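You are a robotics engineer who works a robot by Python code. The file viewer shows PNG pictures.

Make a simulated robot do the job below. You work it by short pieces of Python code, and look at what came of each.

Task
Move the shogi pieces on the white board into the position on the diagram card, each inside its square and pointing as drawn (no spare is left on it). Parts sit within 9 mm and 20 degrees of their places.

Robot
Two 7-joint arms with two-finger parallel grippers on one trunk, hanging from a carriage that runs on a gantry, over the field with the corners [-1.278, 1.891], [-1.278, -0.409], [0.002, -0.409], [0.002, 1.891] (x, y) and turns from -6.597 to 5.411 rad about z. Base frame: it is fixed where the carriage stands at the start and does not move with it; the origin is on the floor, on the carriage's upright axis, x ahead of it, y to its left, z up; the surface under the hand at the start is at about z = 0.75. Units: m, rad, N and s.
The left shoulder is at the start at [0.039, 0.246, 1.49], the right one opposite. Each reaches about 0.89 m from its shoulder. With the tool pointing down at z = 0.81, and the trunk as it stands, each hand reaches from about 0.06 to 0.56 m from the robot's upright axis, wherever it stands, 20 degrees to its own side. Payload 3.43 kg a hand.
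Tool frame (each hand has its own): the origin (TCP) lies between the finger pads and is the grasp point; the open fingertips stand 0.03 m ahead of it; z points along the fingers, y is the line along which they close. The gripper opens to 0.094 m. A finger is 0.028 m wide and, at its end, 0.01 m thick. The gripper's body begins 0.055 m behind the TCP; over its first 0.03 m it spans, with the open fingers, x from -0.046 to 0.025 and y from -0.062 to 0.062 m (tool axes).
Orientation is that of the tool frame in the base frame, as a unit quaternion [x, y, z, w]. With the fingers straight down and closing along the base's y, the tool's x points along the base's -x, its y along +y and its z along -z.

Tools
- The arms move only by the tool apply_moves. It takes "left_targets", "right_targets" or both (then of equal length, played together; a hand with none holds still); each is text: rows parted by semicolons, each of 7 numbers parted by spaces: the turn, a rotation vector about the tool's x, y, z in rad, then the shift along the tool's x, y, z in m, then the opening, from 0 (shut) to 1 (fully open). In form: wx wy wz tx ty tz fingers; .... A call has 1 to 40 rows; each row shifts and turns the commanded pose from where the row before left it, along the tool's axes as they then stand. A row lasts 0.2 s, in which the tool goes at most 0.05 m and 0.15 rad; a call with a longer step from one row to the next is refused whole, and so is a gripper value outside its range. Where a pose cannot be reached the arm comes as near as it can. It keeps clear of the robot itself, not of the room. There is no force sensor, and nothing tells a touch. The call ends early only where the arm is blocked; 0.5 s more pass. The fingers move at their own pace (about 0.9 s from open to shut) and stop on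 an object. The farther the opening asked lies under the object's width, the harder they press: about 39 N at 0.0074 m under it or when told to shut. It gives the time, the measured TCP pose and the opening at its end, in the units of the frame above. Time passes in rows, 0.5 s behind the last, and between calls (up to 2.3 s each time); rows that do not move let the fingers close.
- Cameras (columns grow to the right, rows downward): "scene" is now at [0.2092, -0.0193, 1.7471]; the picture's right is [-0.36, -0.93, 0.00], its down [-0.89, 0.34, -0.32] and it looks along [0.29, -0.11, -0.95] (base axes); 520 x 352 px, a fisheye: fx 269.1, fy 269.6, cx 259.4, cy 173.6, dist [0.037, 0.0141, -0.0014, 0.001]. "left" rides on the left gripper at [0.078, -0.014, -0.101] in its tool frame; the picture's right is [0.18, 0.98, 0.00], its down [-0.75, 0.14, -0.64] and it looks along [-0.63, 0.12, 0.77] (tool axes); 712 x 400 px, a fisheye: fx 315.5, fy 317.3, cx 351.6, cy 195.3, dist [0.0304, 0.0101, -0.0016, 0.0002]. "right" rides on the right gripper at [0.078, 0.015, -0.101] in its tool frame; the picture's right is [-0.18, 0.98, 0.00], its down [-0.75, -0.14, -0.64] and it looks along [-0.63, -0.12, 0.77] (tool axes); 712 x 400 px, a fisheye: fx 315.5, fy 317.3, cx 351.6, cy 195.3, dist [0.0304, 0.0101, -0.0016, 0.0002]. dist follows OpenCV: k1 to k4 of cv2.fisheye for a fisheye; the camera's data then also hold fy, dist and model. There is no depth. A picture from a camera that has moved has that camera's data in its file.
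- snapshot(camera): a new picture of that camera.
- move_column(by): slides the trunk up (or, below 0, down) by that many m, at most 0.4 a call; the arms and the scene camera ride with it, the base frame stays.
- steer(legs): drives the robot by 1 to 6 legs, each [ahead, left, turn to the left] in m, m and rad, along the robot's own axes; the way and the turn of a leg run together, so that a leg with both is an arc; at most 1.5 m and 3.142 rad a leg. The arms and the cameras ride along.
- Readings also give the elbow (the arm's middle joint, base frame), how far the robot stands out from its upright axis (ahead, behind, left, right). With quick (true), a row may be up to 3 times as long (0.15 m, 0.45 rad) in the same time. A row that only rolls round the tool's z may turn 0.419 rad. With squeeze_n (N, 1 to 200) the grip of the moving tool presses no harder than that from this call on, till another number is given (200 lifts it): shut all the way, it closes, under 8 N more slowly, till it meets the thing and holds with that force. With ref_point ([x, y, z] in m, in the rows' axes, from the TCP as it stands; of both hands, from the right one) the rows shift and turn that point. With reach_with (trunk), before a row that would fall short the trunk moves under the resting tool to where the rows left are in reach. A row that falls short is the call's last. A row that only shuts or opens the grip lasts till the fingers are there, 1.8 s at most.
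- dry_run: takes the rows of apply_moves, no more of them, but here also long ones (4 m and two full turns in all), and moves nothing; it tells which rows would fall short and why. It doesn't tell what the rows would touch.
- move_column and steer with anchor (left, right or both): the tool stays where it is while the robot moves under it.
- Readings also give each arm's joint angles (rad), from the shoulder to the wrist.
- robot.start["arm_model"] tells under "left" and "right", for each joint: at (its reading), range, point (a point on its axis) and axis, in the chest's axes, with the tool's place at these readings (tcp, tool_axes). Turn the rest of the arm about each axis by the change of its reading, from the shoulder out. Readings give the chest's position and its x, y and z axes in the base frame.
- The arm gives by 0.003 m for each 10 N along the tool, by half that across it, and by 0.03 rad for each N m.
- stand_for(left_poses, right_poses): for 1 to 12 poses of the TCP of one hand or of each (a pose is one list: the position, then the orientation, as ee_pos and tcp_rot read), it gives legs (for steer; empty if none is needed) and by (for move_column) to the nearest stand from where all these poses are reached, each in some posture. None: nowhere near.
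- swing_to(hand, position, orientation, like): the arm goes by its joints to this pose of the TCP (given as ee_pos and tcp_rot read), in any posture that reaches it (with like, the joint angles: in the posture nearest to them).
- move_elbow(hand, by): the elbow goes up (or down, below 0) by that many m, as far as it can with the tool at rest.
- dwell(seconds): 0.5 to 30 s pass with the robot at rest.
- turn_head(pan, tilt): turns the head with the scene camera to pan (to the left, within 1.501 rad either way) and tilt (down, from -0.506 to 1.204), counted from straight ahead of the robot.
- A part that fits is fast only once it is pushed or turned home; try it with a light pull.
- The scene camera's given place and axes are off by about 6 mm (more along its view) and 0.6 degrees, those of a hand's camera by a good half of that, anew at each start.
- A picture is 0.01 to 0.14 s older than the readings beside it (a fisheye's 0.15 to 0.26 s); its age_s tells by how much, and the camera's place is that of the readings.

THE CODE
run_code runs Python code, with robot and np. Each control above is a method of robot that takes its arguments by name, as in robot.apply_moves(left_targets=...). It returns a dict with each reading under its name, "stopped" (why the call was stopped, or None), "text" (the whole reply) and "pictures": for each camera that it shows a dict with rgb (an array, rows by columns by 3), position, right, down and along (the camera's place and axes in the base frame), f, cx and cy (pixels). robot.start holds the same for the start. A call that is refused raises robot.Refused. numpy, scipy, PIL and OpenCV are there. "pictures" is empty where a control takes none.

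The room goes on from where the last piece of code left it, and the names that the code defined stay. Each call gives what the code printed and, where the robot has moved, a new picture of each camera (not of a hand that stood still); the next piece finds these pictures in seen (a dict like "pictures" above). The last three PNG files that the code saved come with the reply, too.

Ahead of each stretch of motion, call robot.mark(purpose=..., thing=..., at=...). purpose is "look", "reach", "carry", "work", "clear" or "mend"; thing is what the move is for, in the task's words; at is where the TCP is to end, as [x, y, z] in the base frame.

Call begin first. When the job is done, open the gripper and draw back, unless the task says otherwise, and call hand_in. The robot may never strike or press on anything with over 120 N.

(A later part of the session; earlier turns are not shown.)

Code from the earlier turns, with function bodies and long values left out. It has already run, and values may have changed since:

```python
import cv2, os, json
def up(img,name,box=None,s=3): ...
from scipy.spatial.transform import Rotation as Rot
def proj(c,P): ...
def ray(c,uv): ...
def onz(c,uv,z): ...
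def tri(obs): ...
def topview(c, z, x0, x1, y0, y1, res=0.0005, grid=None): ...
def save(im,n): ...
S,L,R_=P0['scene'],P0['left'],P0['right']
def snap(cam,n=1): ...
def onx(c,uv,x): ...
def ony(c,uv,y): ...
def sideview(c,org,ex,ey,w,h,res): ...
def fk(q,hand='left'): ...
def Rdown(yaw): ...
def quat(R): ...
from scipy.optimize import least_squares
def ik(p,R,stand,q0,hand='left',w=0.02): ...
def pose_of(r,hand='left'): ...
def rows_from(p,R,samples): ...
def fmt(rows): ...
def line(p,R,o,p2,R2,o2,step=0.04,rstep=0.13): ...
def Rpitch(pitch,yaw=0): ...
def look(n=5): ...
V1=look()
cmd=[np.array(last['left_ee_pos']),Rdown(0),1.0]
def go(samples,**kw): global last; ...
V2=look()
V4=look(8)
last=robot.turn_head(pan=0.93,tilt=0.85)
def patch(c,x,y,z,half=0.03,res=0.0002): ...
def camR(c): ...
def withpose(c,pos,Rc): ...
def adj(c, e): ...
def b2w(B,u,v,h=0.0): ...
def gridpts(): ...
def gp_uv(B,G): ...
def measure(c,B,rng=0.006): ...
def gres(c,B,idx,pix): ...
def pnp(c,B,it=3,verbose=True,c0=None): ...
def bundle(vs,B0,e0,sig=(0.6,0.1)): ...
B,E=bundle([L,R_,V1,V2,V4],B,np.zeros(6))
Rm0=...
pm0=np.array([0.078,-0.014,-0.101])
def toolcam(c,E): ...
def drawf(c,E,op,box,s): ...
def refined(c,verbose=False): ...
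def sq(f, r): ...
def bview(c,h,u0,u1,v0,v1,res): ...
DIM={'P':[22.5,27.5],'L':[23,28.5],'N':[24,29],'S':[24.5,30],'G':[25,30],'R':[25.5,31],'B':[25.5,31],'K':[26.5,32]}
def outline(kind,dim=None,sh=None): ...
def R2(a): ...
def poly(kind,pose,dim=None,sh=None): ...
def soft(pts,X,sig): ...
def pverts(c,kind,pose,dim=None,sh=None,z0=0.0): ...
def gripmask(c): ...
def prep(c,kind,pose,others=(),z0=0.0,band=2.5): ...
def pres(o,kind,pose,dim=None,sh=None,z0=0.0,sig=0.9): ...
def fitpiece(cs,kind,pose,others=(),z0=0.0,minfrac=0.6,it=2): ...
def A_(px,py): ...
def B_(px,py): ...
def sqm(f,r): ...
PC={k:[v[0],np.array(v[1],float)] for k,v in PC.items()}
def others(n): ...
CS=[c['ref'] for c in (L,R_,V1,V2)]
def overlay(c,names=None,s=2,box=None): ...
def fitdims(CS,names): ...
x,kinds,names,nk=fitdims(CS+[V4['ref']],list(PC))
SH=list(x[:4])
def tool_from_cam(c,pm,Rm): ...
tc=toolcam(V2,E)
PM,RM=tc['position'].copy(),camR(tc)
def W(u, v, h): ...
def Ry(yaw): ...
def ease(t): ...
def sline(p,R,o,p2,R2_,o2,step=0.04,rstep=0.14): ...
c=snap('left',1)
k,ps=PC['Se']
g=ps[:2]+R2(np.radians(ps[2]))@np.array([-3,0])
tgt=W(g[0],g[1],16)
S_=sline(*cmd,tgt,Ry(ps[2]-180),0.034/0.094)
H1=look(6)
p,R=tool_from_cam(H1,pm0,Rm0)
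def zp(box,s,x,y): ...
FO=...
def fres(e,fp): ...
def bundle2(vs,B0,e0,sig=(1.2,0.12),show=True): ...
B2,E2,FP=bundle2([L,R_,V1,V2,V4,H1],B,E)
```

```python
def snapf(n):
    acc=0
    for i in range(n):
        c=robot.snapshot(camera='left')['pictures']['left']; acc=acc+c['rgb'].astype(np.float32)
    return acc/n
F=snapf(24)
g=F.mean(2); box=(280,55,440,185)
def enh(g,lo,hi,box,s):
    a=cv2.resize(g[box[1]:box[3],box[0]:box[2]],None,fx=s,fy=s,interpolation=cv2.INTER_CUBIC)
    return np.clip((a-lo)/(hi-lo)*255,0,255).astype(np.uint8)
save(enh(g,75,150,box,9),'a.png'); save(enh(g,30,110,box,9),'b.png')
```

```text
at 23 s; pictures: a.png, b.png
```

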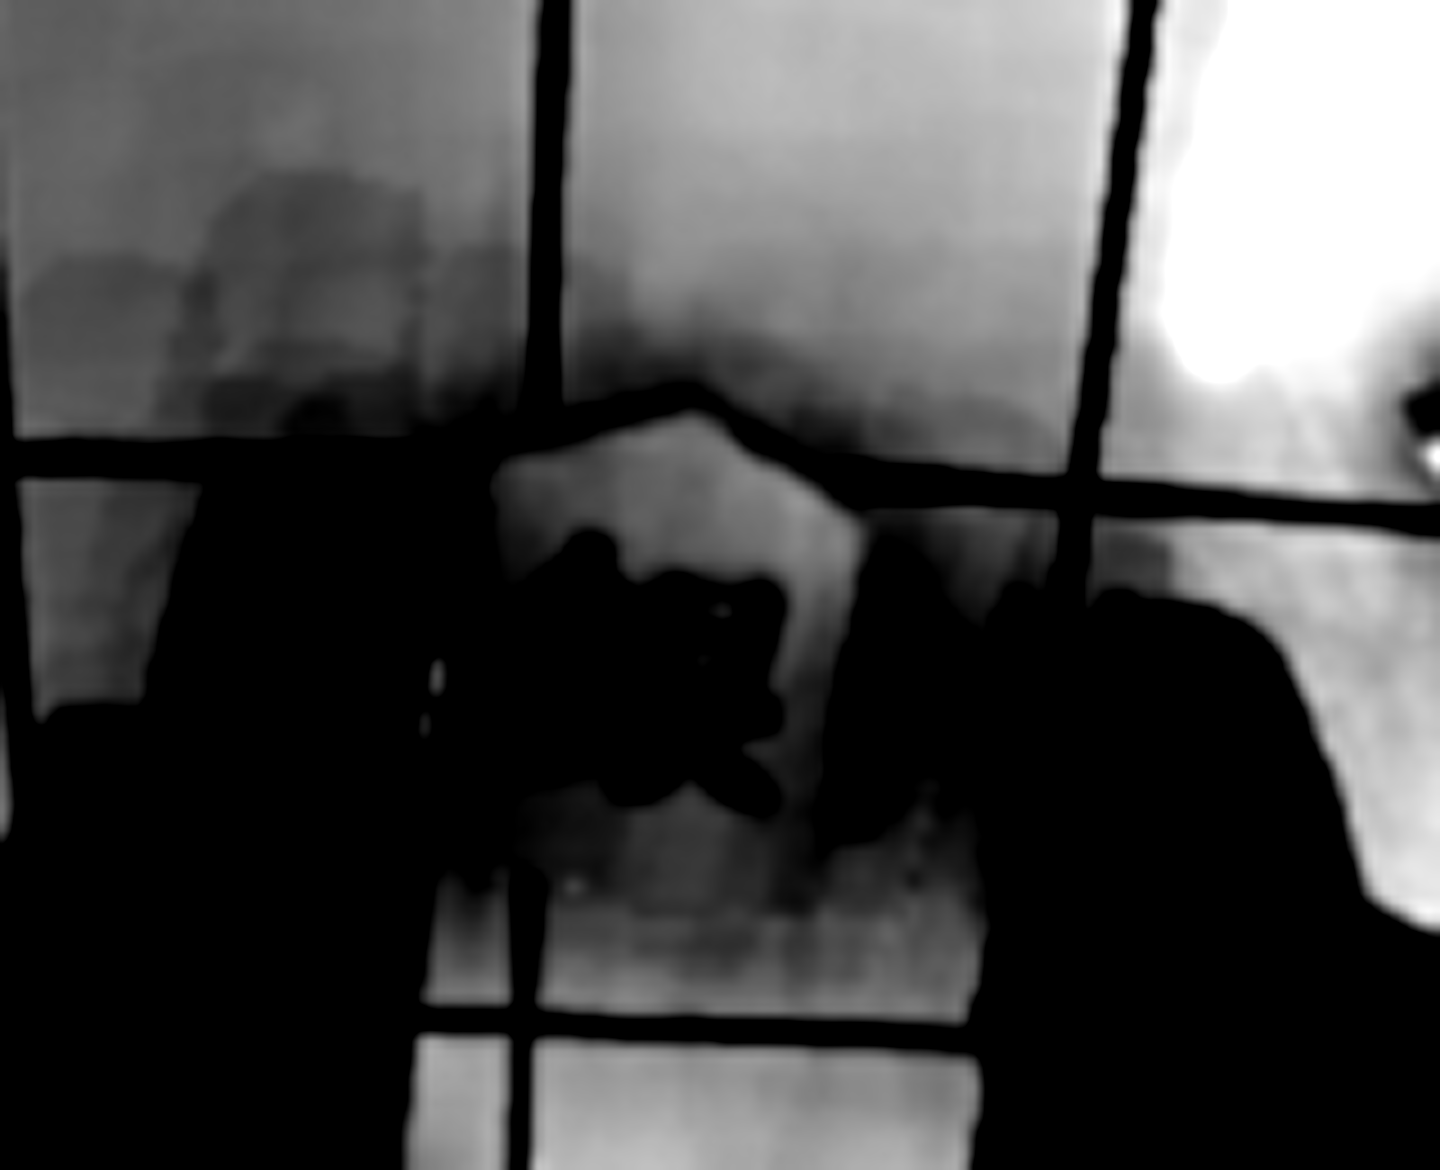

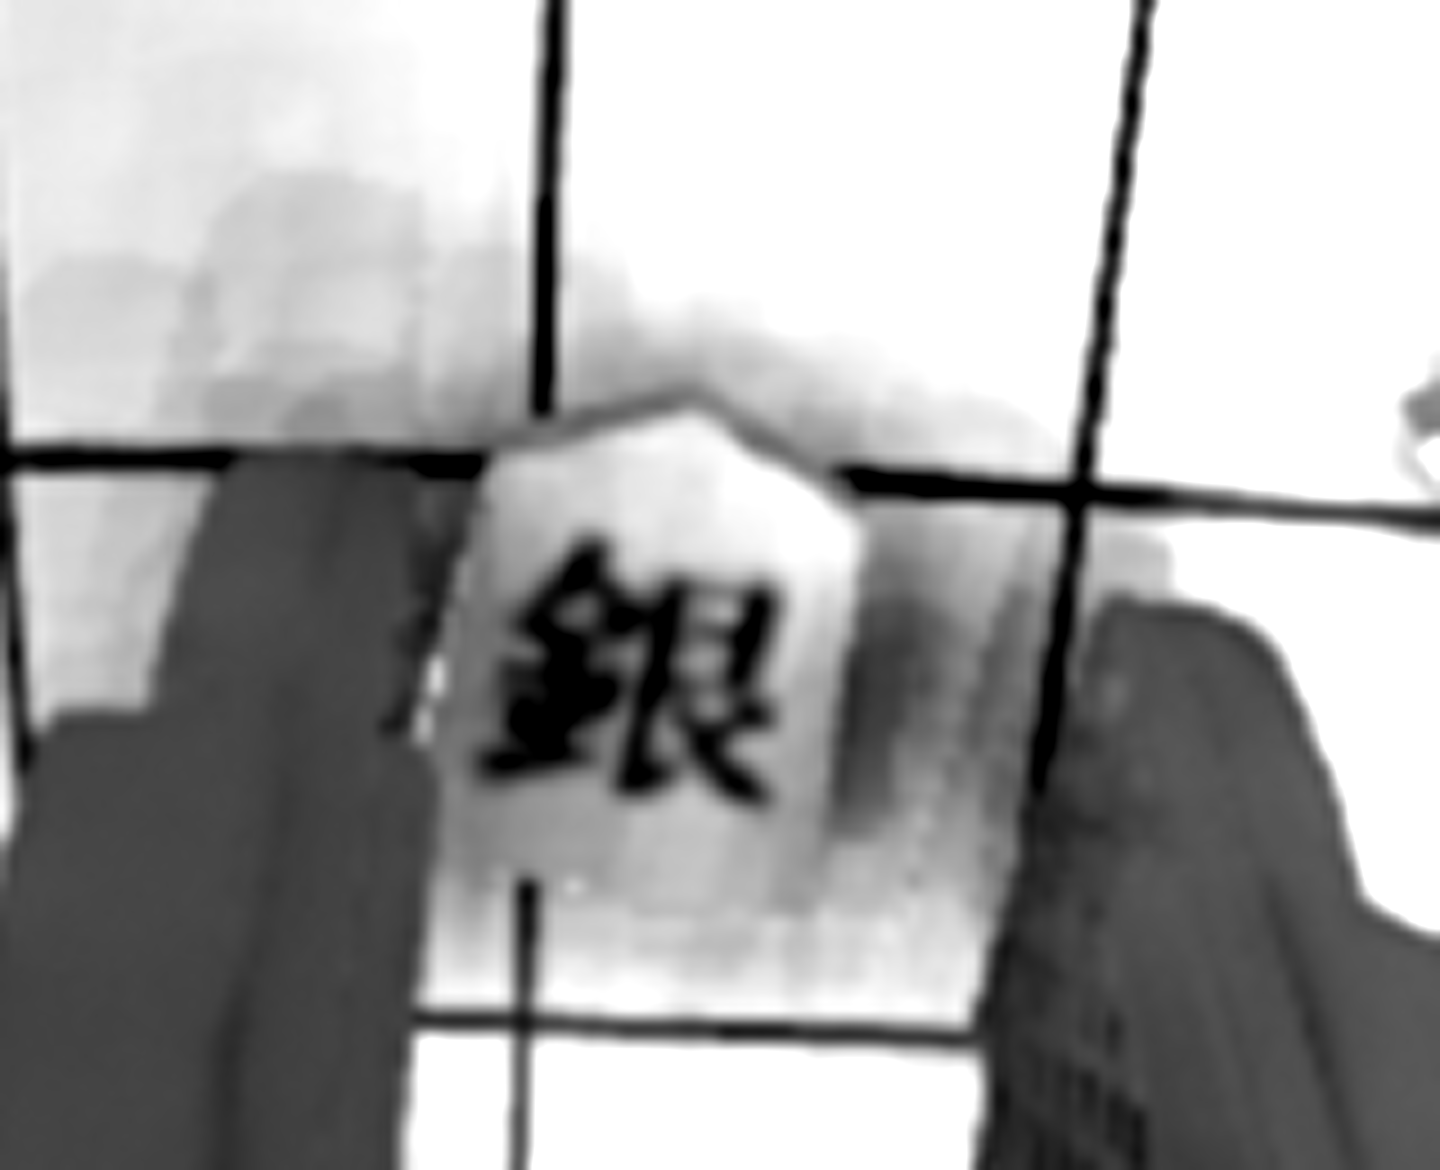

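```python
def adopt(Bn,En,FPn):
    global B,E,FP,PM,RM,SH
    sc=(Bn[4]/B[4]+Bn[5]/B[5])/2
    for n in PC: PC[n][1][:2]*=sc
    for k in DIM: DIM[k]=[DIM[k][0]*sc,DIM[k][1]*sc]
    SH=[SH[0],SH[1],SH[2]*sc,SH[3]*sc]
    B,E,FP=Bn.copy(),En.copy(),FPn.copy()
    tc=toolcam(V2,E); RM=camR(tc); PM=tc['position']+np.array([0,0,0.03-FP[2]])   # tool frame defined so that the tips are at z=0.03
FO=[f for f in FO if f[2]==1 or f[0]>0.05]
B2,E2,FP2=bundle2([L,R_,V1,V2,V4,H1],B2,E2)
adopt(B2,E2,FP2)
for c in (L,R_,V1,V2,V4,H1): refined(c,True)
CS=[c['ref'] for c in (L,R_,V1,V2,V4,H1)]
x,kinds,names,nk=fitdims(CS,list(PC))
SH=list(x[:4])
for j,k in enumerate(kinds): DIM[k]=list(x[4+2*j:6+2*j])
for i,n in enumerate(names): PC[n][1]=x[nk+3*i:nk+3*i+3].copy()
def w2b(P):
    d=np.asarray(P)-B[:3]; return np.r_[R2(-B[3])@d[:2],d[2]]*1000
def state(c):
    p,R=tool_from_cam(c['ref'],PM,RM); tip=w2b(p+R[:,2]*0.03); yaw=np.degrees(np.arctan2(-R[1,0],-R[0,0])-B[3])
    print('tips u,v,h',tip.round(2),'yaw',round(yaw,2),'tilt',np.degrees(R[:2,2]).round(2)); return p,R
state(H1); print(PC['Se'])
# finger profile: outer silhouette of the right-hand finger in H1 and left finger in V2, on plane x=+w
tcam=withpose(V2,PM,RM)
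for nm,op,sy,box,s,pts in (('H1R',0.034,1,(280,55),9,[(1105,600),(1200,603),(1245,622),(1285,660),(1325,770),(1362,895),(1440,938)]),('V2L',0.0939,-1,(150,80),5,[(555,91),(490,84),(462,88),(435,115),(375,215),(305,222)])):
    print(nm,[ (onx(tcam,zp(box,s,*q),FP[0])[1:]*[sy,1]*1000-[op*500,30]).round(1).tolist() for q in pts])
save(np.hstack([bview(c['ref'],0.0,0.08,0.22,-0.10,0.02,0.00025) for c in (L,R_,V1)]),'a.png')
```

```text
B [ 0.42543 -0.32839  0.75215 -0.00244  0.03715  0.02976  0.11171  0.29267] 
 sd [0.9  0.9  1.4  1.87 0.12 0.1  0.37 0.96 0.25 0.67 0.97 0.98 1.56 1.31
 1.45 1.36 1.55 2.01 2.27 2.36 0.17 0.27 1.11]
mount tool mm [-4.51 -4.05 -1.75] deg [-0.24 -0.27 -0.16] finger [13.09  1.03 29.  ] [ 0.4 -0.1  0.2 -1.4  0.1 -0.8 -0.1  1.6 -0.5  1.  -0.1 -0.3]
0 [ 1.72 -1.8  -0.81] [0.03 0.04 0.12] 0.08
1 [ 0.4   0.45 -0.05] [ 0.   -0.04  0.  ] 0.061
2 [-0.07  1.63 -0.13] [-0.01 -0.13  0.01] 0.087
3 [-2.33 -0.05  1.88] [-0.08  0.04 -0.04] 0.046
4 [-0.19  1.27 -0.39] [-0.02  0.01  0.01] 0.019
5 [ 0.5  -1.51 -0.48] [ 0.02  0.02 -0.04] 0.031
n 322 mad 0.076 dpos [ 1.7 -1.8 -0.8] drot [0.03 0.04 0.12]
n 333 mad 0.064 dpos [ 3.8  4.2 -0.5] drot [ 0.02 -0.33  0.  ]
n 343 mad 0.082 dpos [-0.1  1.6 -0.2] drot [-0.01 -0.14  0.01]
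n 313 mad 0.042 dpos [-2.4 -0.   1.9] drot [-0.08  0.03 -0.04]
n 46 mad 0.014 dpos [-0.2  1.3 -0.5] drot [-0.02 -0.01  0.01]
n 292 mad 0.029 dpos [ 0.5 -1.5 -0.5] drot [ 0.02  0.02 -0.04]
SH [0.841 0.166 7.027 3.979] {'B': [25.14, 29.89], 'G': [24.56, 28.94], 'K': [25.93, 30.49], 'L': [22.09, 27.8], 'N': [23.58, 28.14], 'P': [21.97, 26.33], 'R': [25.51, 29.81], 'S': [24.28, 28.73]}
tips u,v,h [196.41 188.59  11.47] yaw -7.89 tilt [-0.09  0.25]
['S', array([194.23003184, 184.89119209, 171.93834654])]
H1R [[0.6, -1.2], [6.2, 0.8], [8.4, -0.5], [10.0, -4.1], [9.8, -15.2], [9.2, -26.4], [12.5, -28.9]]
V2L [[1.2, -0.1], [7.3, -0.3], [9.5, -1.8], [10.2, -8.0], [9.3, -26.6], [14.3, -28.9]]
at 23 s; pictures: a.png
```

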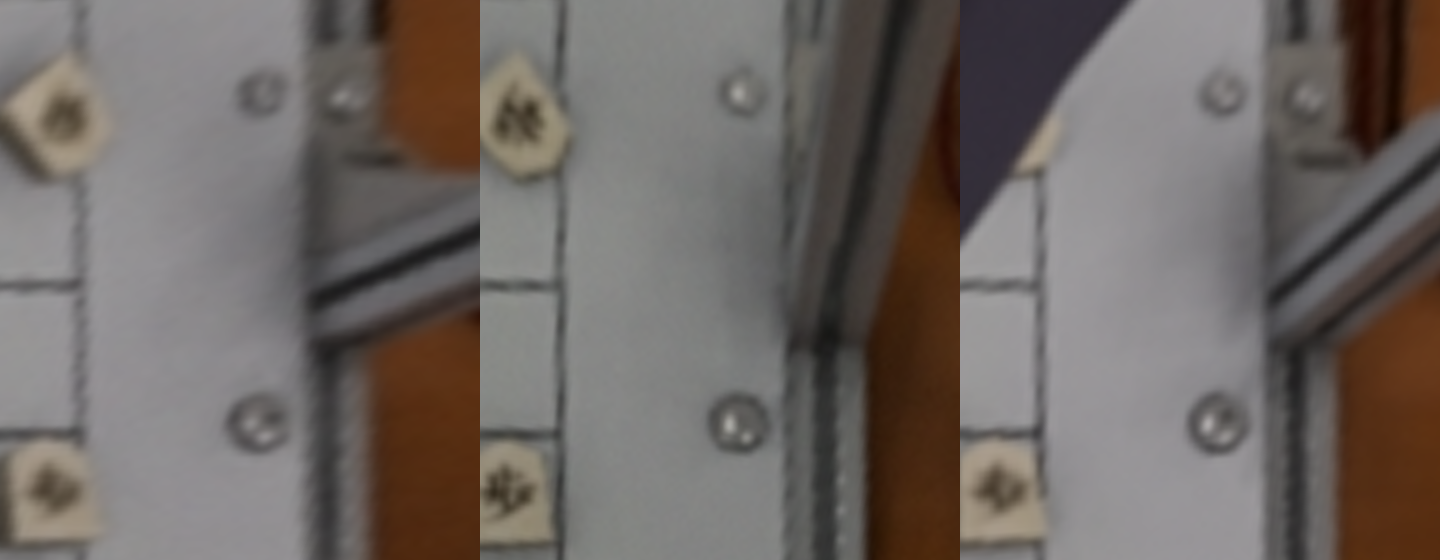

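```python
OPMAX=0.094
def sync(n=4,verbose=True):
    c=look(n); c['op']=last['left_opening']; refined(c,verbose); p,R=state(c); cmd[0],cmd[1]=p,R; return c
def tipsuvh(): return w2b(cmd[0]+cmd[1][:,2]*0.03)
def down_rows(u,v,h,R,o,clear=9.0):
    t=tipsuvh(); lat=np.hypot(t[0]-u,t[1]-v); S_=[]
    h1=max(min(t[2],clear),t[2]-3) if t[2]>clear else t[2]
    S_.append((W(u,v,h1),R,o))
    if lat>1.5 and h1<clear+1.5: S_[0]=(W(u,v,max(h1,min(t[2],clear+1.5))),R,o); h1=max(h1,min(t[2],clear+1.5))
    S_+= [(W(u,v,h1+(h-h1)*f),R,o) for f in (0.45,0.85,1.0)]
    return S_
cmd[0],cmd[1]=state(H1)
k,ps=PC['Se']; g=ps[:2]+R2(np.radians(ps[2]))@np.array([-3,0])
Rg=Ry(ps[2]-180)
S_=down_rows(g[0],g[1],1.5,Rg,cmd[2]); S_.append((S_[-1][0],Rg,0.0))
go(S_,squeeze_n=12)
G1=sync(10)
g_=G1['rgb'].astype(np.float32).mean(2)
save(enh(g_,60,140,(280,55,440,185),9),'a.png')
save(overlay(G1['ref'],s=7,box=(260,50,460,210)),'b.png')
```

```text
tips u,v,h [196.41 188.59  11.47] yaw -7.89 tilt [-0.09  0.25]
t 25.4 pos [ 0.6236 -0.1435  0.7832] err mm [ 0.5  0.9 -0.4] rot err deg [-0.22  0.13  0.18] open 0.0235 stopped None {"left joints allow a turn about the tool's z of": [4.014, -4.014]}
n 294 mad 0.032 dpos [-0.9 -0.4  0.2] drot [-0.01  0.   -0.05]
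tips u,v,h [196.81 184.3    2.56] yaw -7.88 tilt [-0.07 -0.25]
at 25 s; pictures: scene, left, a.png, b.png
```

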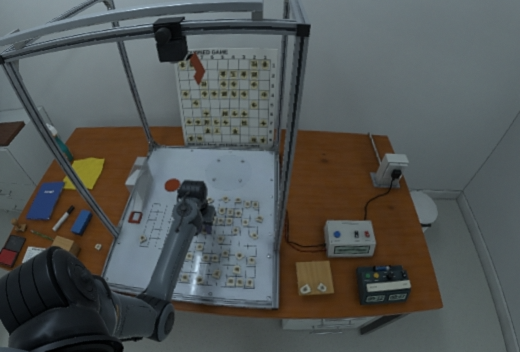

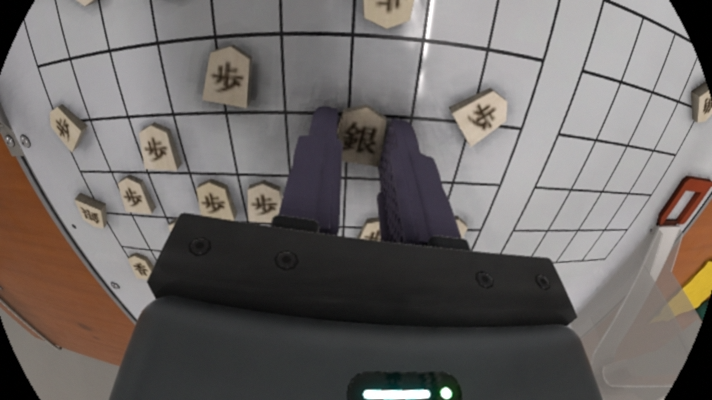

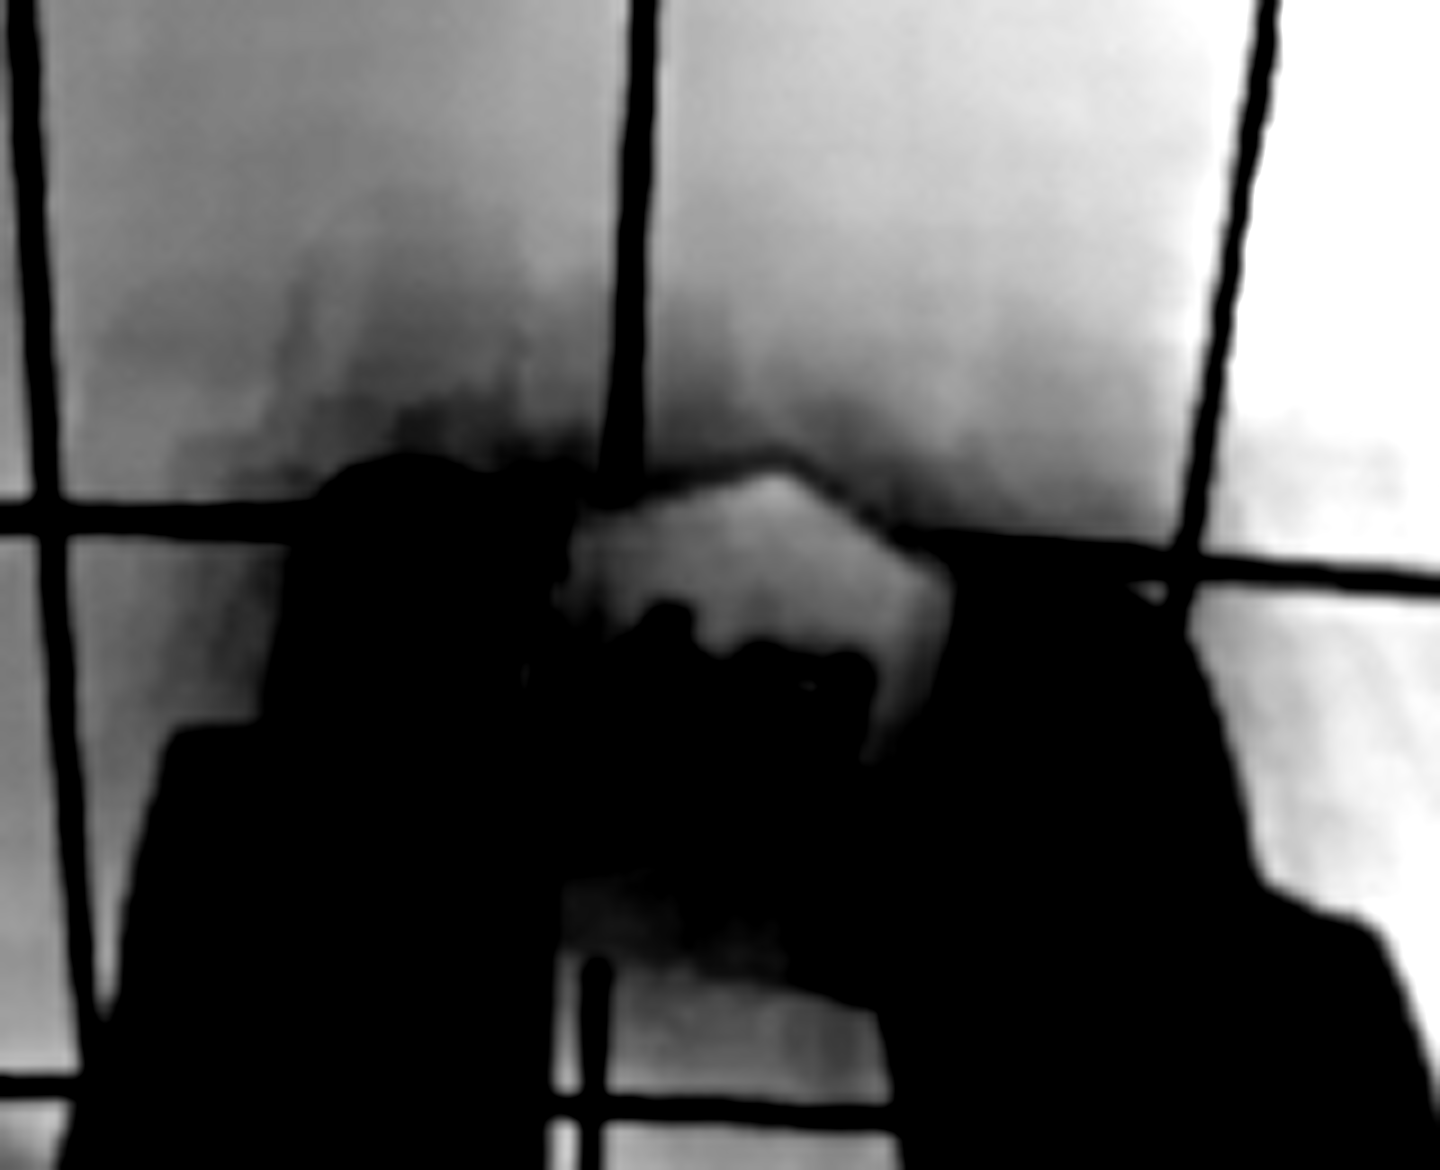

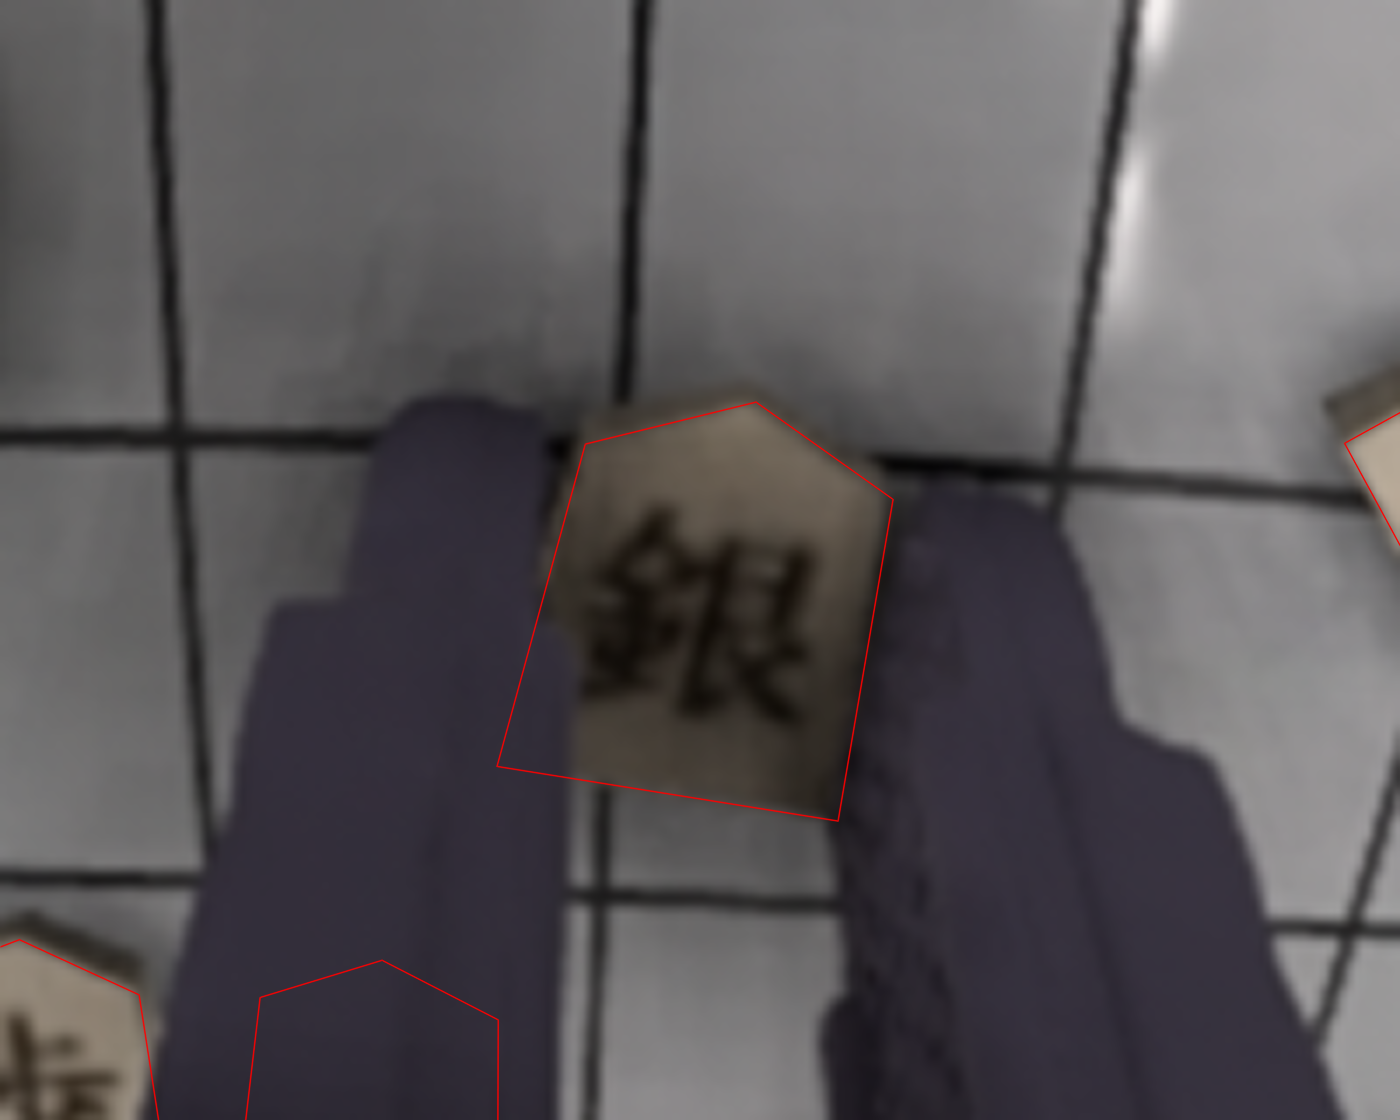

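```python
def yaw_of(R): return np.degrees(np.arctan2(-R[1,0],-R[0,0])-B[3])
YAW=[yaw_of(cmd[1])]
def curyaw():
    y=yaw_of(cmd[1]); y+=360*round((YAW[0]-y)/360); return y
def transfer(u,v,h,yaw,op=None,hmax=None,rate=0.28,step=0.036,via=None):
    t=tipsuvh(); y0=curyaw(); o0=cmd[2]; o1=o0 if op is None else op/94.; S_=[]
    hs=t[2]
    if t[2]<9:
        S_+=[(W(t[0],t[1],t[2]+4),Ry(y0),o0),(W(t[0],t[1],t[2]+12),Ry(y0),o0)]; hs=t[2]+12
    else: S_+=[(W(t[0],t[1],t[2]+2),Ry(y0),o0)]; hs=t[2]+2
    a=t[:2]; b=np.array([u,v]); m=(a+b)/2 if via is None else np.array(via,float)
    d=np.linalg.norm(m-a)+np.linalg.norm(b-m)
    hmax=hmax or max(hs,h)+min(22,6+0.12*d)
    n=int(max(4,np.ceil(1.5*d/1e3/step),np.ceil(1.5*np.radians(abs(yaw-y0))/rate)))
    for k in range(1,n+1):
        f=k/n; s=ease(f); q=(1-s)**2*a+2*s*(1-s)*m+s*s*b
        base=hs+(h-hs)*f; hh=base+(hmax-(hs+h)/2)*np.sin(np.pi*f)
        S_.append((W(q[0],q[1],hh),Ry(y0+(yaw-y0)*s),o0+(o1-o0)*min(1,f*2)))
    YAW[0]=yaw
    return S_
def fingers2d(u,v,yaw,op,hw=14,th=10):
    a=np.radians(yaw); out=[]
    for sg in (-1,1):
        P=np.array([[-hw,sg*op/2],[hw,sg*op/2],[hw,sg*(op/2+th)],[-hw,sg*(op/2+th)]]); out.append(P@R2(a).T+[u,v])
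    return out
def pdist(P,Q):
    def sep(P,Q):
        d=np.roll(P,-1,0)-P; n=np.stack([d[:,1],-d[:,0]],1); n/=np.linalg.norm(n,axis=1)[:,None]
        n*=-np.sign(((P.mean(0)-P)*n).sum(1))[:,None]
        return ((Q@n.T).min(0)-(P*n).sum(1)).max()
    return max(sep(P,Q),sep(Q,P))
def clear(u,v,yaw,op,skip):
    res=[]
    for Fp in fingers2d(u,v,yaw,op):
        ds=[(round(float(pdist(Fp,poly(k,p)[0])),1),n) for n,(k,p) in PC.items() if n!=skip]; res.append(sorted(ds)[:2])
    return res
HELD={}
def hold(n,c=None):
    # record the piece's pose in the hand from its known board pose and the present hand pose
    t=tipsuvh(); y=curyaw(); k,p=PC[n]
    rel=R2(-np.radians(y))@(p[:2]-t[:2])
    HELD.update(n=n,rel=rel,ang=p[2]-y,h=t[2],op=last['left_opening']*1e3); print('held',{k:np.round(v,2) if k!='n' else v for k,v in HELD.items()})
def tool_for(pose,near):
    y=pose[2]-HELD['ang']; y+=360*round((near-y)/360)
    q=np.array(pose[:2])-R2(np.radians(y))@HELD['rel']; return q[0],q[1],y
def heldfit(c,update=True):
    t=tipsuvh(); y=curyaw(); n=HELD['n']; k=PC[n][0]
    p=np.r_[t[:2]+R2(np.radians(y))@HELD['rel'],y+HELD['ang']]; z0=t[2]-HELD['h']
    q,e,os_=fitpiece([c['ref']],k,p,others(n),z0=z0,minfrac=0.25)
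    if q is None: print('no fit'); q=p
    else: print('in-hand shift (hand axes)',(R2(-np.radians(y))@(q[:2]-p[:2])).round(2),round(q[2]-p[2],1),'rms',round(e,2),'frac',round(os_[0]['frac'],2))
    box=(270,60,450,210); s=6; im=overlay(c['ref'],[m for m in PC if m!=n],s,box)
    im=(np.clip((im/255.)**0.7,0,1)*255).astype(np.uint8)
    for pp,col in ((p,(0,255,0)),(q,(0,128,255))):
        tp,_=pverts(c['ref'],k,pp,z0=z0); cv2.polylines(im,[(((tp-box[:2]+0.5)*s-0.5)*16).round().astype(np.int32)],True,col,1,cv2.LINE_AA,4)
    return p,q,im
hold('Se')
HELD['rel'][1]=0.0
TG=np.r_[sqm(5,4),180]; u,v,y=tool_for(TG,0); print(u,v,y,clear(u,v,y,29,'Se'))
robot.mark(purpose="carry",thing="silver to square 5-4",at=W(u,v,HELD['h']).tolist())
go(transfer(u,v,HELD['h']+10,y))
c=sync(); p,q,im=heldfit(c); save(im,'a.png')
```

```text
held {'n': 'Se', 'rel': array([-2.63,  0.23]), 'ang': np.float64(179.82), 'h': np.float64(2.56), 'op': np.float64(23.5)}
206.97923028271416 133.91624102871896 0.17892559119081852 [[(7.7, 'P43'), (10.3, 'P53')], [(6.7, 'P63'), (11.1, 'P53')]]
t 27.1 pos [ 0.6321 -0.1946  0.7931] err mm [-0.6  0.4 -1.6] rot err deg [0.34 0.11 0.08] open 0.0229 stopped None {"left joints allow a turn about the tool's z of": [4.189, -3.84]}
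n 290 mad 0.025 dpos [-0.2  2.3 -0.5] drot [-0.15  0.02 -0.21]
tips u,v,h [206.   134.48  12.28] yaw -0.03 tilt [-0.14  0.  ]
no fit
at 27 s; pictures: scene, left, a.png
```

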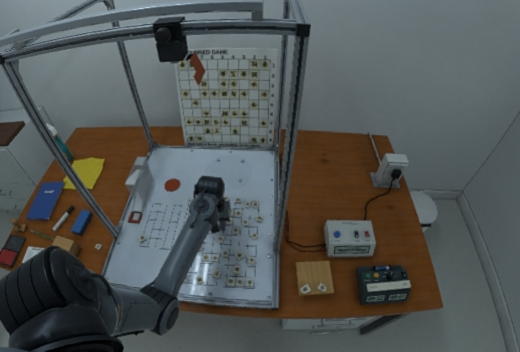

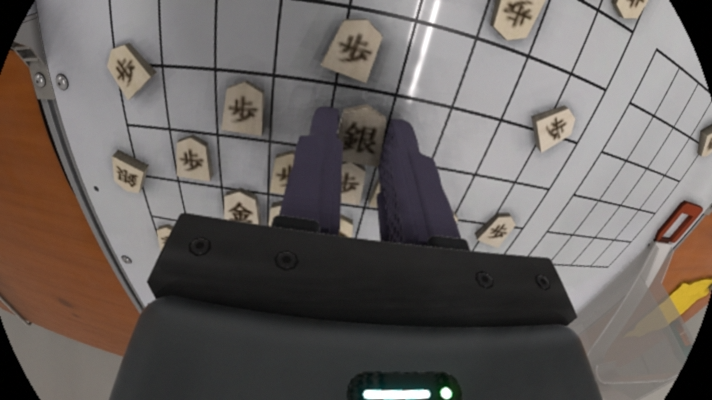

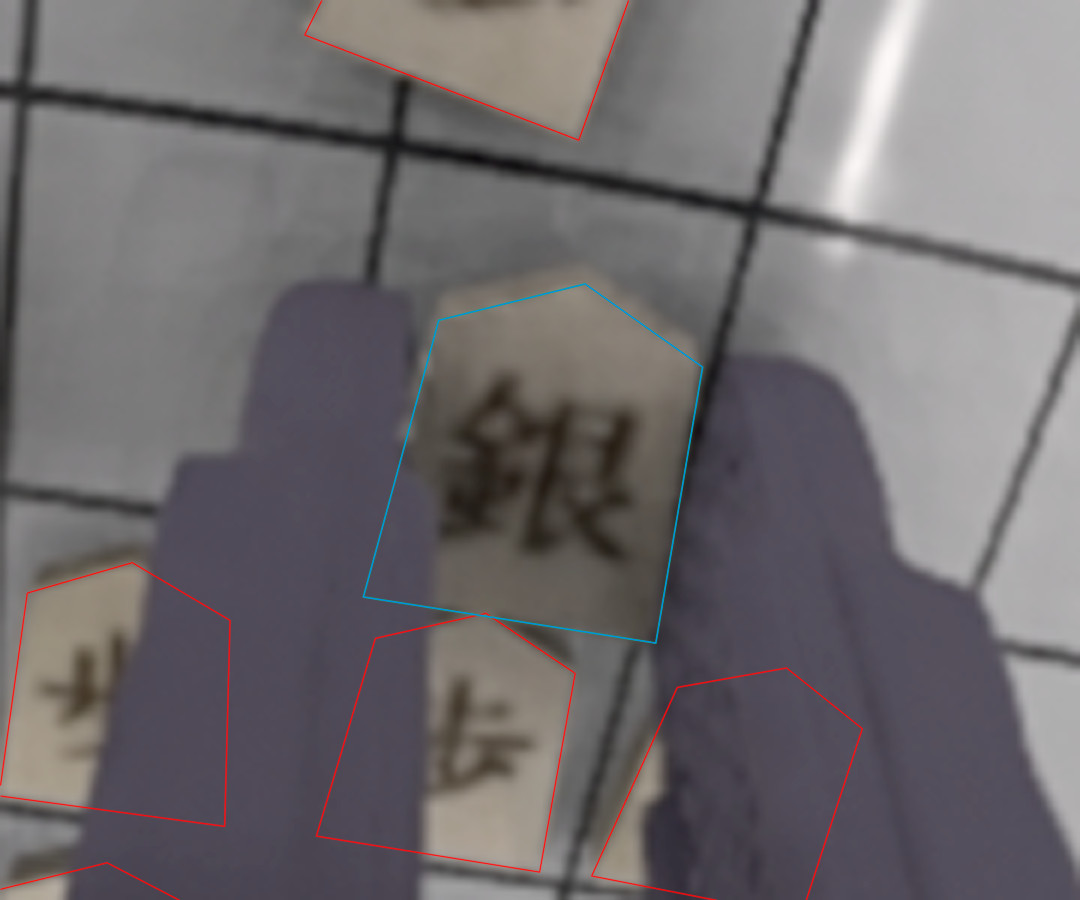

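```python
def place(TG,rel_extra=5.0,dh=0.0,open_to=None):
    n=HELD['n']; u,v,y=tool_for(TG,curyaw()); YAW[0]=y
    op=open_to or (HELD['w']+rel_extra)
    print('place',n,round(u,1),round(v,1),round(y,1),'open',round(op,1),clear(u,v,y,op,n))
    S_=down_rows(u,v,HELD['h']+dh,Ry(y),cmd[2],clear=HELD['h']+8)
    S_.append((S_[-1][0],Ry(y),op/94.))
    go(S_); PC[n][1]=np.array(TG,float)
def graspspec(n,typ,near,shift=None):
    k,p=PC[n]; w=DIM[k][0 if typ=='S' else 1]
    y=p[2]+(0 if typ=='S' else 90); y+=180*round((near-y)/180)
    off=np.array([-3.0 if shift is None else shift,0]) if typ=='S' else np.array([0,shift or 0.0])
    g=p[:2]+R2(np.radians(p[2]))@off
    return g[0],g[1],y,w
def refit(c,names=None,minfrac=0.75,maxd=140,upd=True):
    t=tipsuvh(); out=[]
    for n,(k,p) in PC.items():
        if (names and n not in names) or (not names and np.hypot(*(p[:2]-t[:2]))>maxd): continue
        try: q,e,os_=fitpiece([c['ref']],k,p,others(n),minfrac=minfrac)
        except Exception as ex: continue
        if q is None: continue
        out.append('%s d(%.1f,%.1f,%.1f) e%.2f f%.2f'%(n,*(q-p),e,os_[0]['frac']))
        if upd and names: PC[n][1]=q
    print(' | '.join(out))
def viewpic(c,name='a.png',box=(130,0,600,250),s=3):
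    im=overlay(c['ref'],None,s,box); save((np.clip((im/255.)**0.8,0,1)*255).astype(np.uint8),name)
def approach(n,typ,near,what,extra=8.0,shift=None,h=12,via=None,hmax=None):
    u,v,y,w=graspspec(n,typ,near,shift); op=w+extra
    print('approach',n,round(u,1),round(v,1),round(y,1),'open',round(op,1),clear(u,v,y,op,n))
    robot.mark(purpose="reach",thing=what,at=W(u,v,1.5).tolist())
    go(transfer(u,v,h,y,op,via=via,hmax=hmax))
    c=sync(); refit(c,[n],0.4,upd=False); refit(c); viewpic(c); return c
HELD['w']=DIM['S'][0]
place(TG,6)
c=sync(); viewpic(c,'b.png')
c=approach('Pb','S',0,'pawn for square 7-4')
```

```text
place Se 207.0 133.9 0.2 open 30.3 [[(7.4, 'P43'), (10.6, 'P53')], [(6.5, 'P63'), (11.4, 'P53')]]
t 28.7 pos [ 0.6334 -0.1942  0.7832] err mm [ 0.7  0.8 -1.5] rot err deg [ 0.23 -0.34  0.08] open 0.0302 stopped None {"left joints allow a turn about the tool's z of": [4.363, -3.84]}
n 278 mad 0.025 dpos [-0.1 -0.3  1.7] drot [ 0.07 -0.13 -0.01]
tips u,v,h [206.69 133.02   2.69] yaw 0.2 tilt [0.4  0.14]
approach Pb 265.5 198.4 -11.9 open 30.0 [[(4.1, 'P63'), (26.6, 'G52')], [(6.6, 'Pa'), (31.0, 'L91')]]
t 30.4 pos [ 0.6929 -0.1305  0.7931] err mm [ 1.5  0.1 -1. ] rot err deg [0.05 0.46 0.14] open 0.0302 stopped None {"left joints allow a turn about the tool's z of": [4.189, -4.363]}
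n 195 mad 0.029 dpos [-0.5 -0.6  1.4] drot [-0.05  0.07 -0.09]
tips u,v,h [265.91 197.34  13.62] yaw -11.63 tilt [-0.48 -0.1 ]
Pb d(-0.2,0.0,1.0) e0.61 f0.59
G32 d(-0.1,-0.4,-0.0) e0.60 f0.93 | Pa d(-0.3,0.1,0.6) e0.60 f0.91 | P34 d(0.0,0.1,0.0) e0.60 f1.00
at 30 s; pictures: scene, left, b.png, a.png
```

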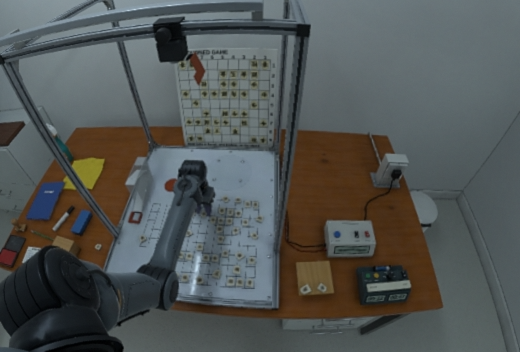

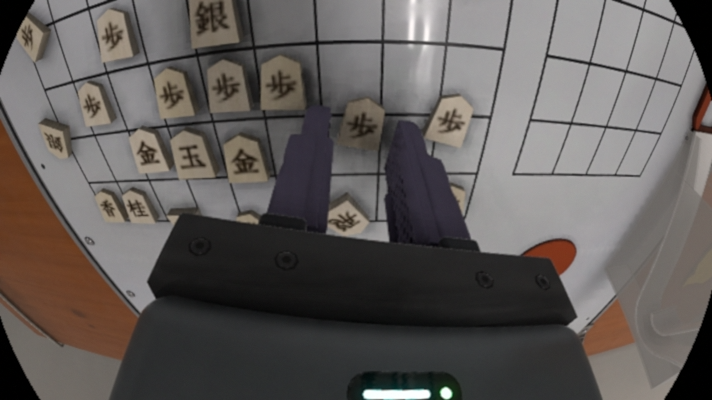

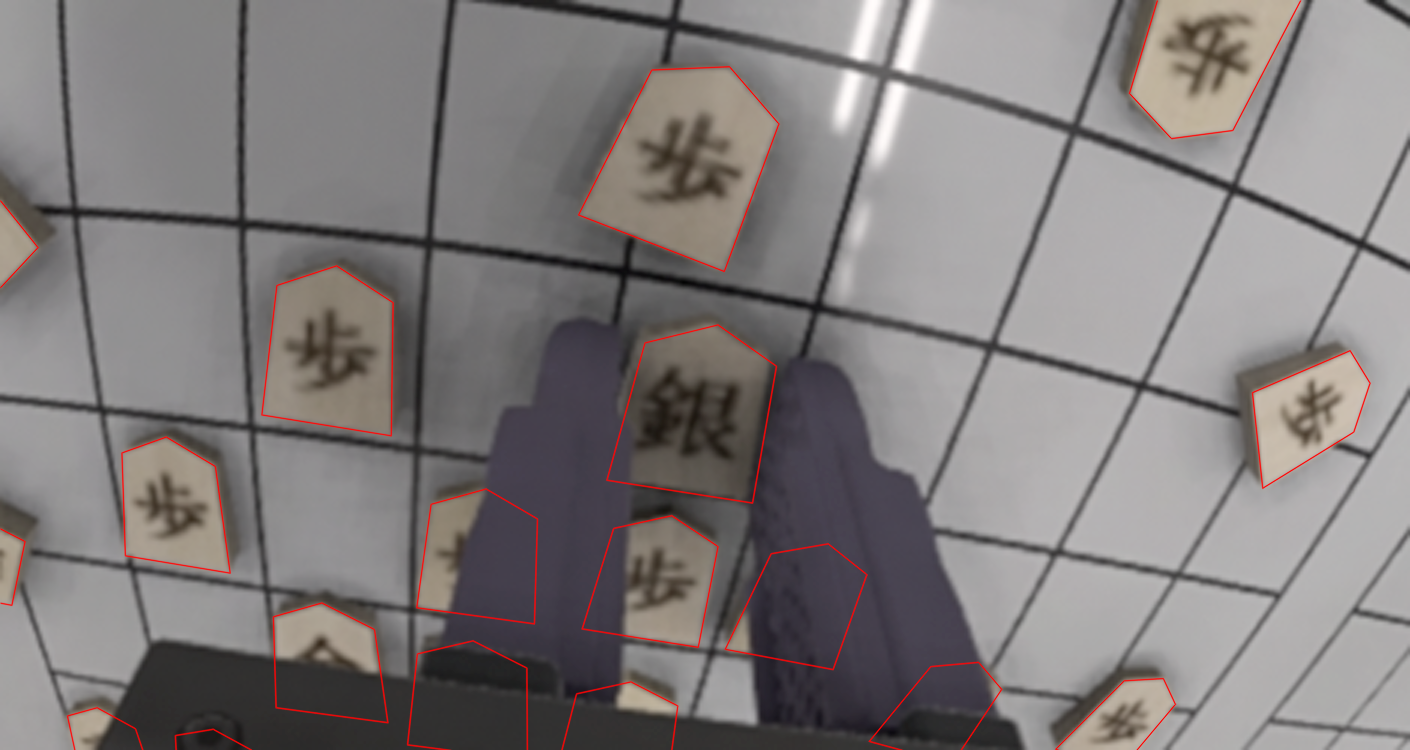

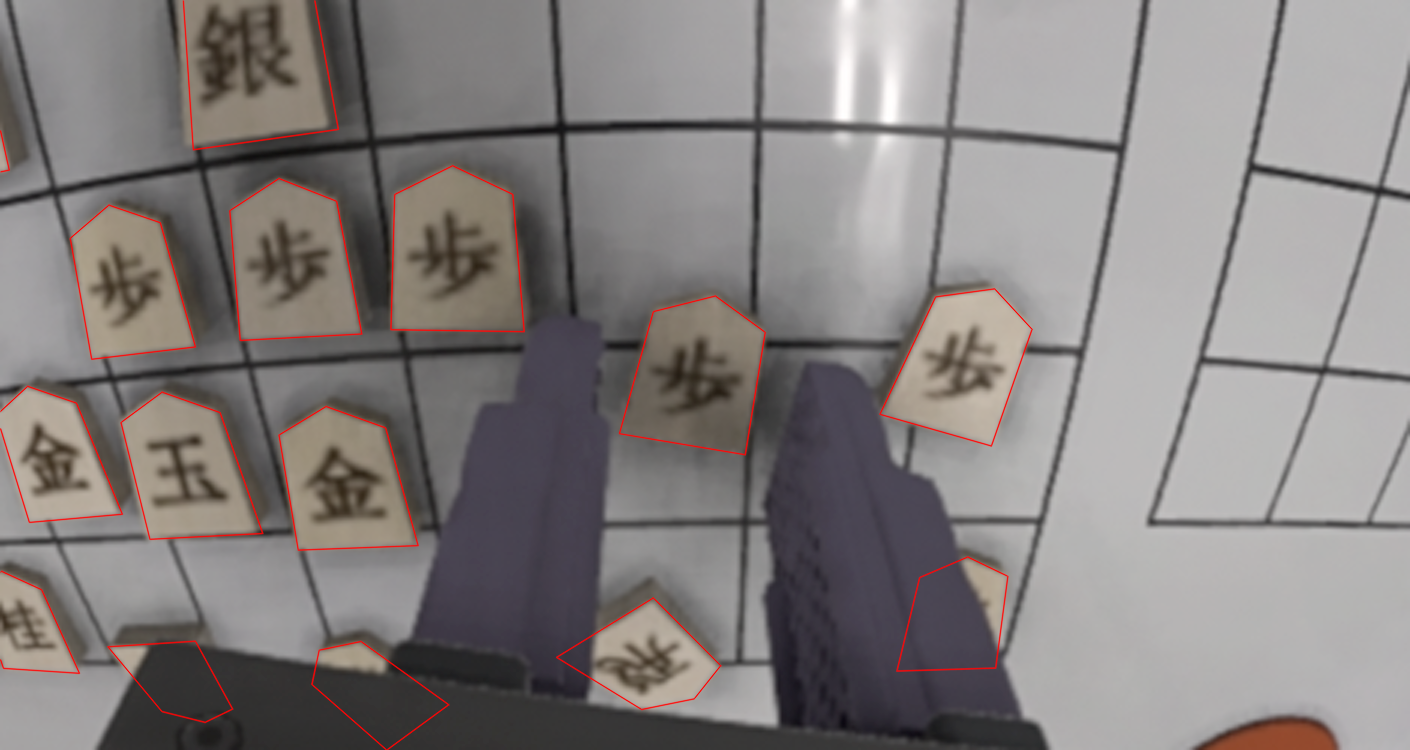

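```python
def Wt(u,v,h,R): return b2w(B,u/1e3,v/1e3,h/1e3)-R[:,2]*0.03
def keep_tilt(y):
    if np.degrees(np.linalg.norm(cmd[1][:2,2]))>1.0: return Ry(y)
    return Rot.from_euler('z',np.radians(y-curyaw())).as_matrix()@cmd[1]
def down_rows(u,v,h,y,o,clear=9.0):
    t=tipsuvh(); R=keep_tilt(y); YAW[0]=y
    lat=np.hypot(t[0]-u,t[1]-v)
    h1=min(t[2],max(t[2]-3,clear+(1.5 if lat>1.5 else 0)))
    return [(Wt(u,v,h1+(h-h1)*f,R),R,o) for f in (0,0.45,0.85,1.0)]
LOG=[]
def grasp(n,typ,shift=None,h=1.2,dv=(0,0)):
    u,v,y,w=graspspec(n,typ,curyaw(),shift); u+=dv[0]; v+=dv[1]
    S_=down_rows(u,v,h,y,cmd[2]); S_.append((S_[-1][0],S_[-1][1],0.0))
    go(S_,squeeze_n=12)
    c=sync(verbose=False); t=tipsuvh(); print('grasp error',(t-[u,v,h]).round(2),'width',round(w,1),'reads',last['left_opening']*1e3); LOG.append((n,'g',y,t-[u,v,h]))
    hold(n); HELD['w']=w; HELD['rel'][1]=0.0; HELD['typ']=typ
    if typ=='L': HELD['ang']=90*round(HELD['ang']/90)
    assert abs(last['left_opening']*1e3-w+1)<2.2, 'bad grip'
    return c
def carry(TG,near,what,via=None,hmax=None,pic='a.png'):
    u,v,y=tool_for(TG,near); print('carry',round(u,1),round(v,1),round(y,1),clear(u,v,y,HELD['w']+3,HELD['n']))
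    robot.mark(purpose="carry",thing=what,at=W(u,v,HELD['h']).tolist())
    go(transfer(u,v,HELD['h']+10.5,y,via=via,hmax=hmax))
    c=sync(); p,q,im=heldfit(c); save(im,pic); return c
def place(TG,rel_extra=5.0,dh=-0.2,open_to=None):
    n=HELD['n']; u,v,y=tool_for(TG,curyaw())
    op=open_to or (HELD['w']+rel_extra)
    print('place',n,round(u,1),round(v,1),round(y,1),'open',round(op,1),clear(u,v,y,op,n))
    S_=down_rows(u,v,HELD['h']+dh,y,cmd[2],clear=HELD['h']+8)
    S_.append((S_[-1][0],S_[-1][1],op/94.))
    go(S_); c=sync(verbose=False); t=tipsuvh(); y2=curyaw()
    print('place error',(t-[u,v,HELD['h']+dh]).round(2)); LOG.append((n,'p',y,t-[u,v,HELD['h']+dh]))
    PC[n][1]=np.r_[t[:2]+R2(np.radians(y2))@HELD['rel'],y2+HELD['ang']]; print(n,'now',PC[n][1].round(1))
    robot.mark(purpose="clear",thing="placed shogi piece",at=W(u,v,14).tolist())
    return c
c=grasp('Pb','S',h=1.0); viewpic(c,'b.png',(250,50,470,220),6)
TG=np.r_[sqm(7,4),180]
c=carry(TG,0,'pawn to square 7-4')
```

```text
t 32.7 pos [ 0.6929 -0.1288  0.7803] err mm [ 1.3  1.8 -2.8] rot err deg [ 0.   -0.24 -0.33] open 0.0213 stopped None {"left joints allow a turn about the tool's z of": [4.712, -5.76]}
tips u,v,h [266.03 198.9   -0.32] yaw -12.11 tilt [-0.33 -0.02]
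grasp error [ 0.54  0.47 -1.32] width 22.0 reads 21.3
held {'n': 'Pb', 'rel': array([-3.43, -0.58]), 'ang': np.float64(180.18), 'h': np.float64(-0.32), 'op': np.float64(21.3), 'w': np.float64(24.28)}
carry 207.8 193.4 -0.2 [[(8.7, 'P63'), (24.8, 'Se')], [(16.7, 'Pc'), (30.4, 'Pa')]]
t 34.4 pos [ 0.6347 -0.1355  0.7915] err mm [ 1.  -0.  -0.8] rot err deg [-0.   -0.23 -0.26] open 0.0213 stopped None {"left joints allow a turn about the tool's z of": [4.189, -4.014]}
n 281 mad 0.026 dpos [0.1 0.5 0.2] drot [ 0.05 -0.01 -0.  ]
tips u,v,h [208.4  192.87  11.12] yaw -0.23 tilt [0.26 0.06]
no fit
at 34 s; pictures: scene, left, b.png, a.png
```

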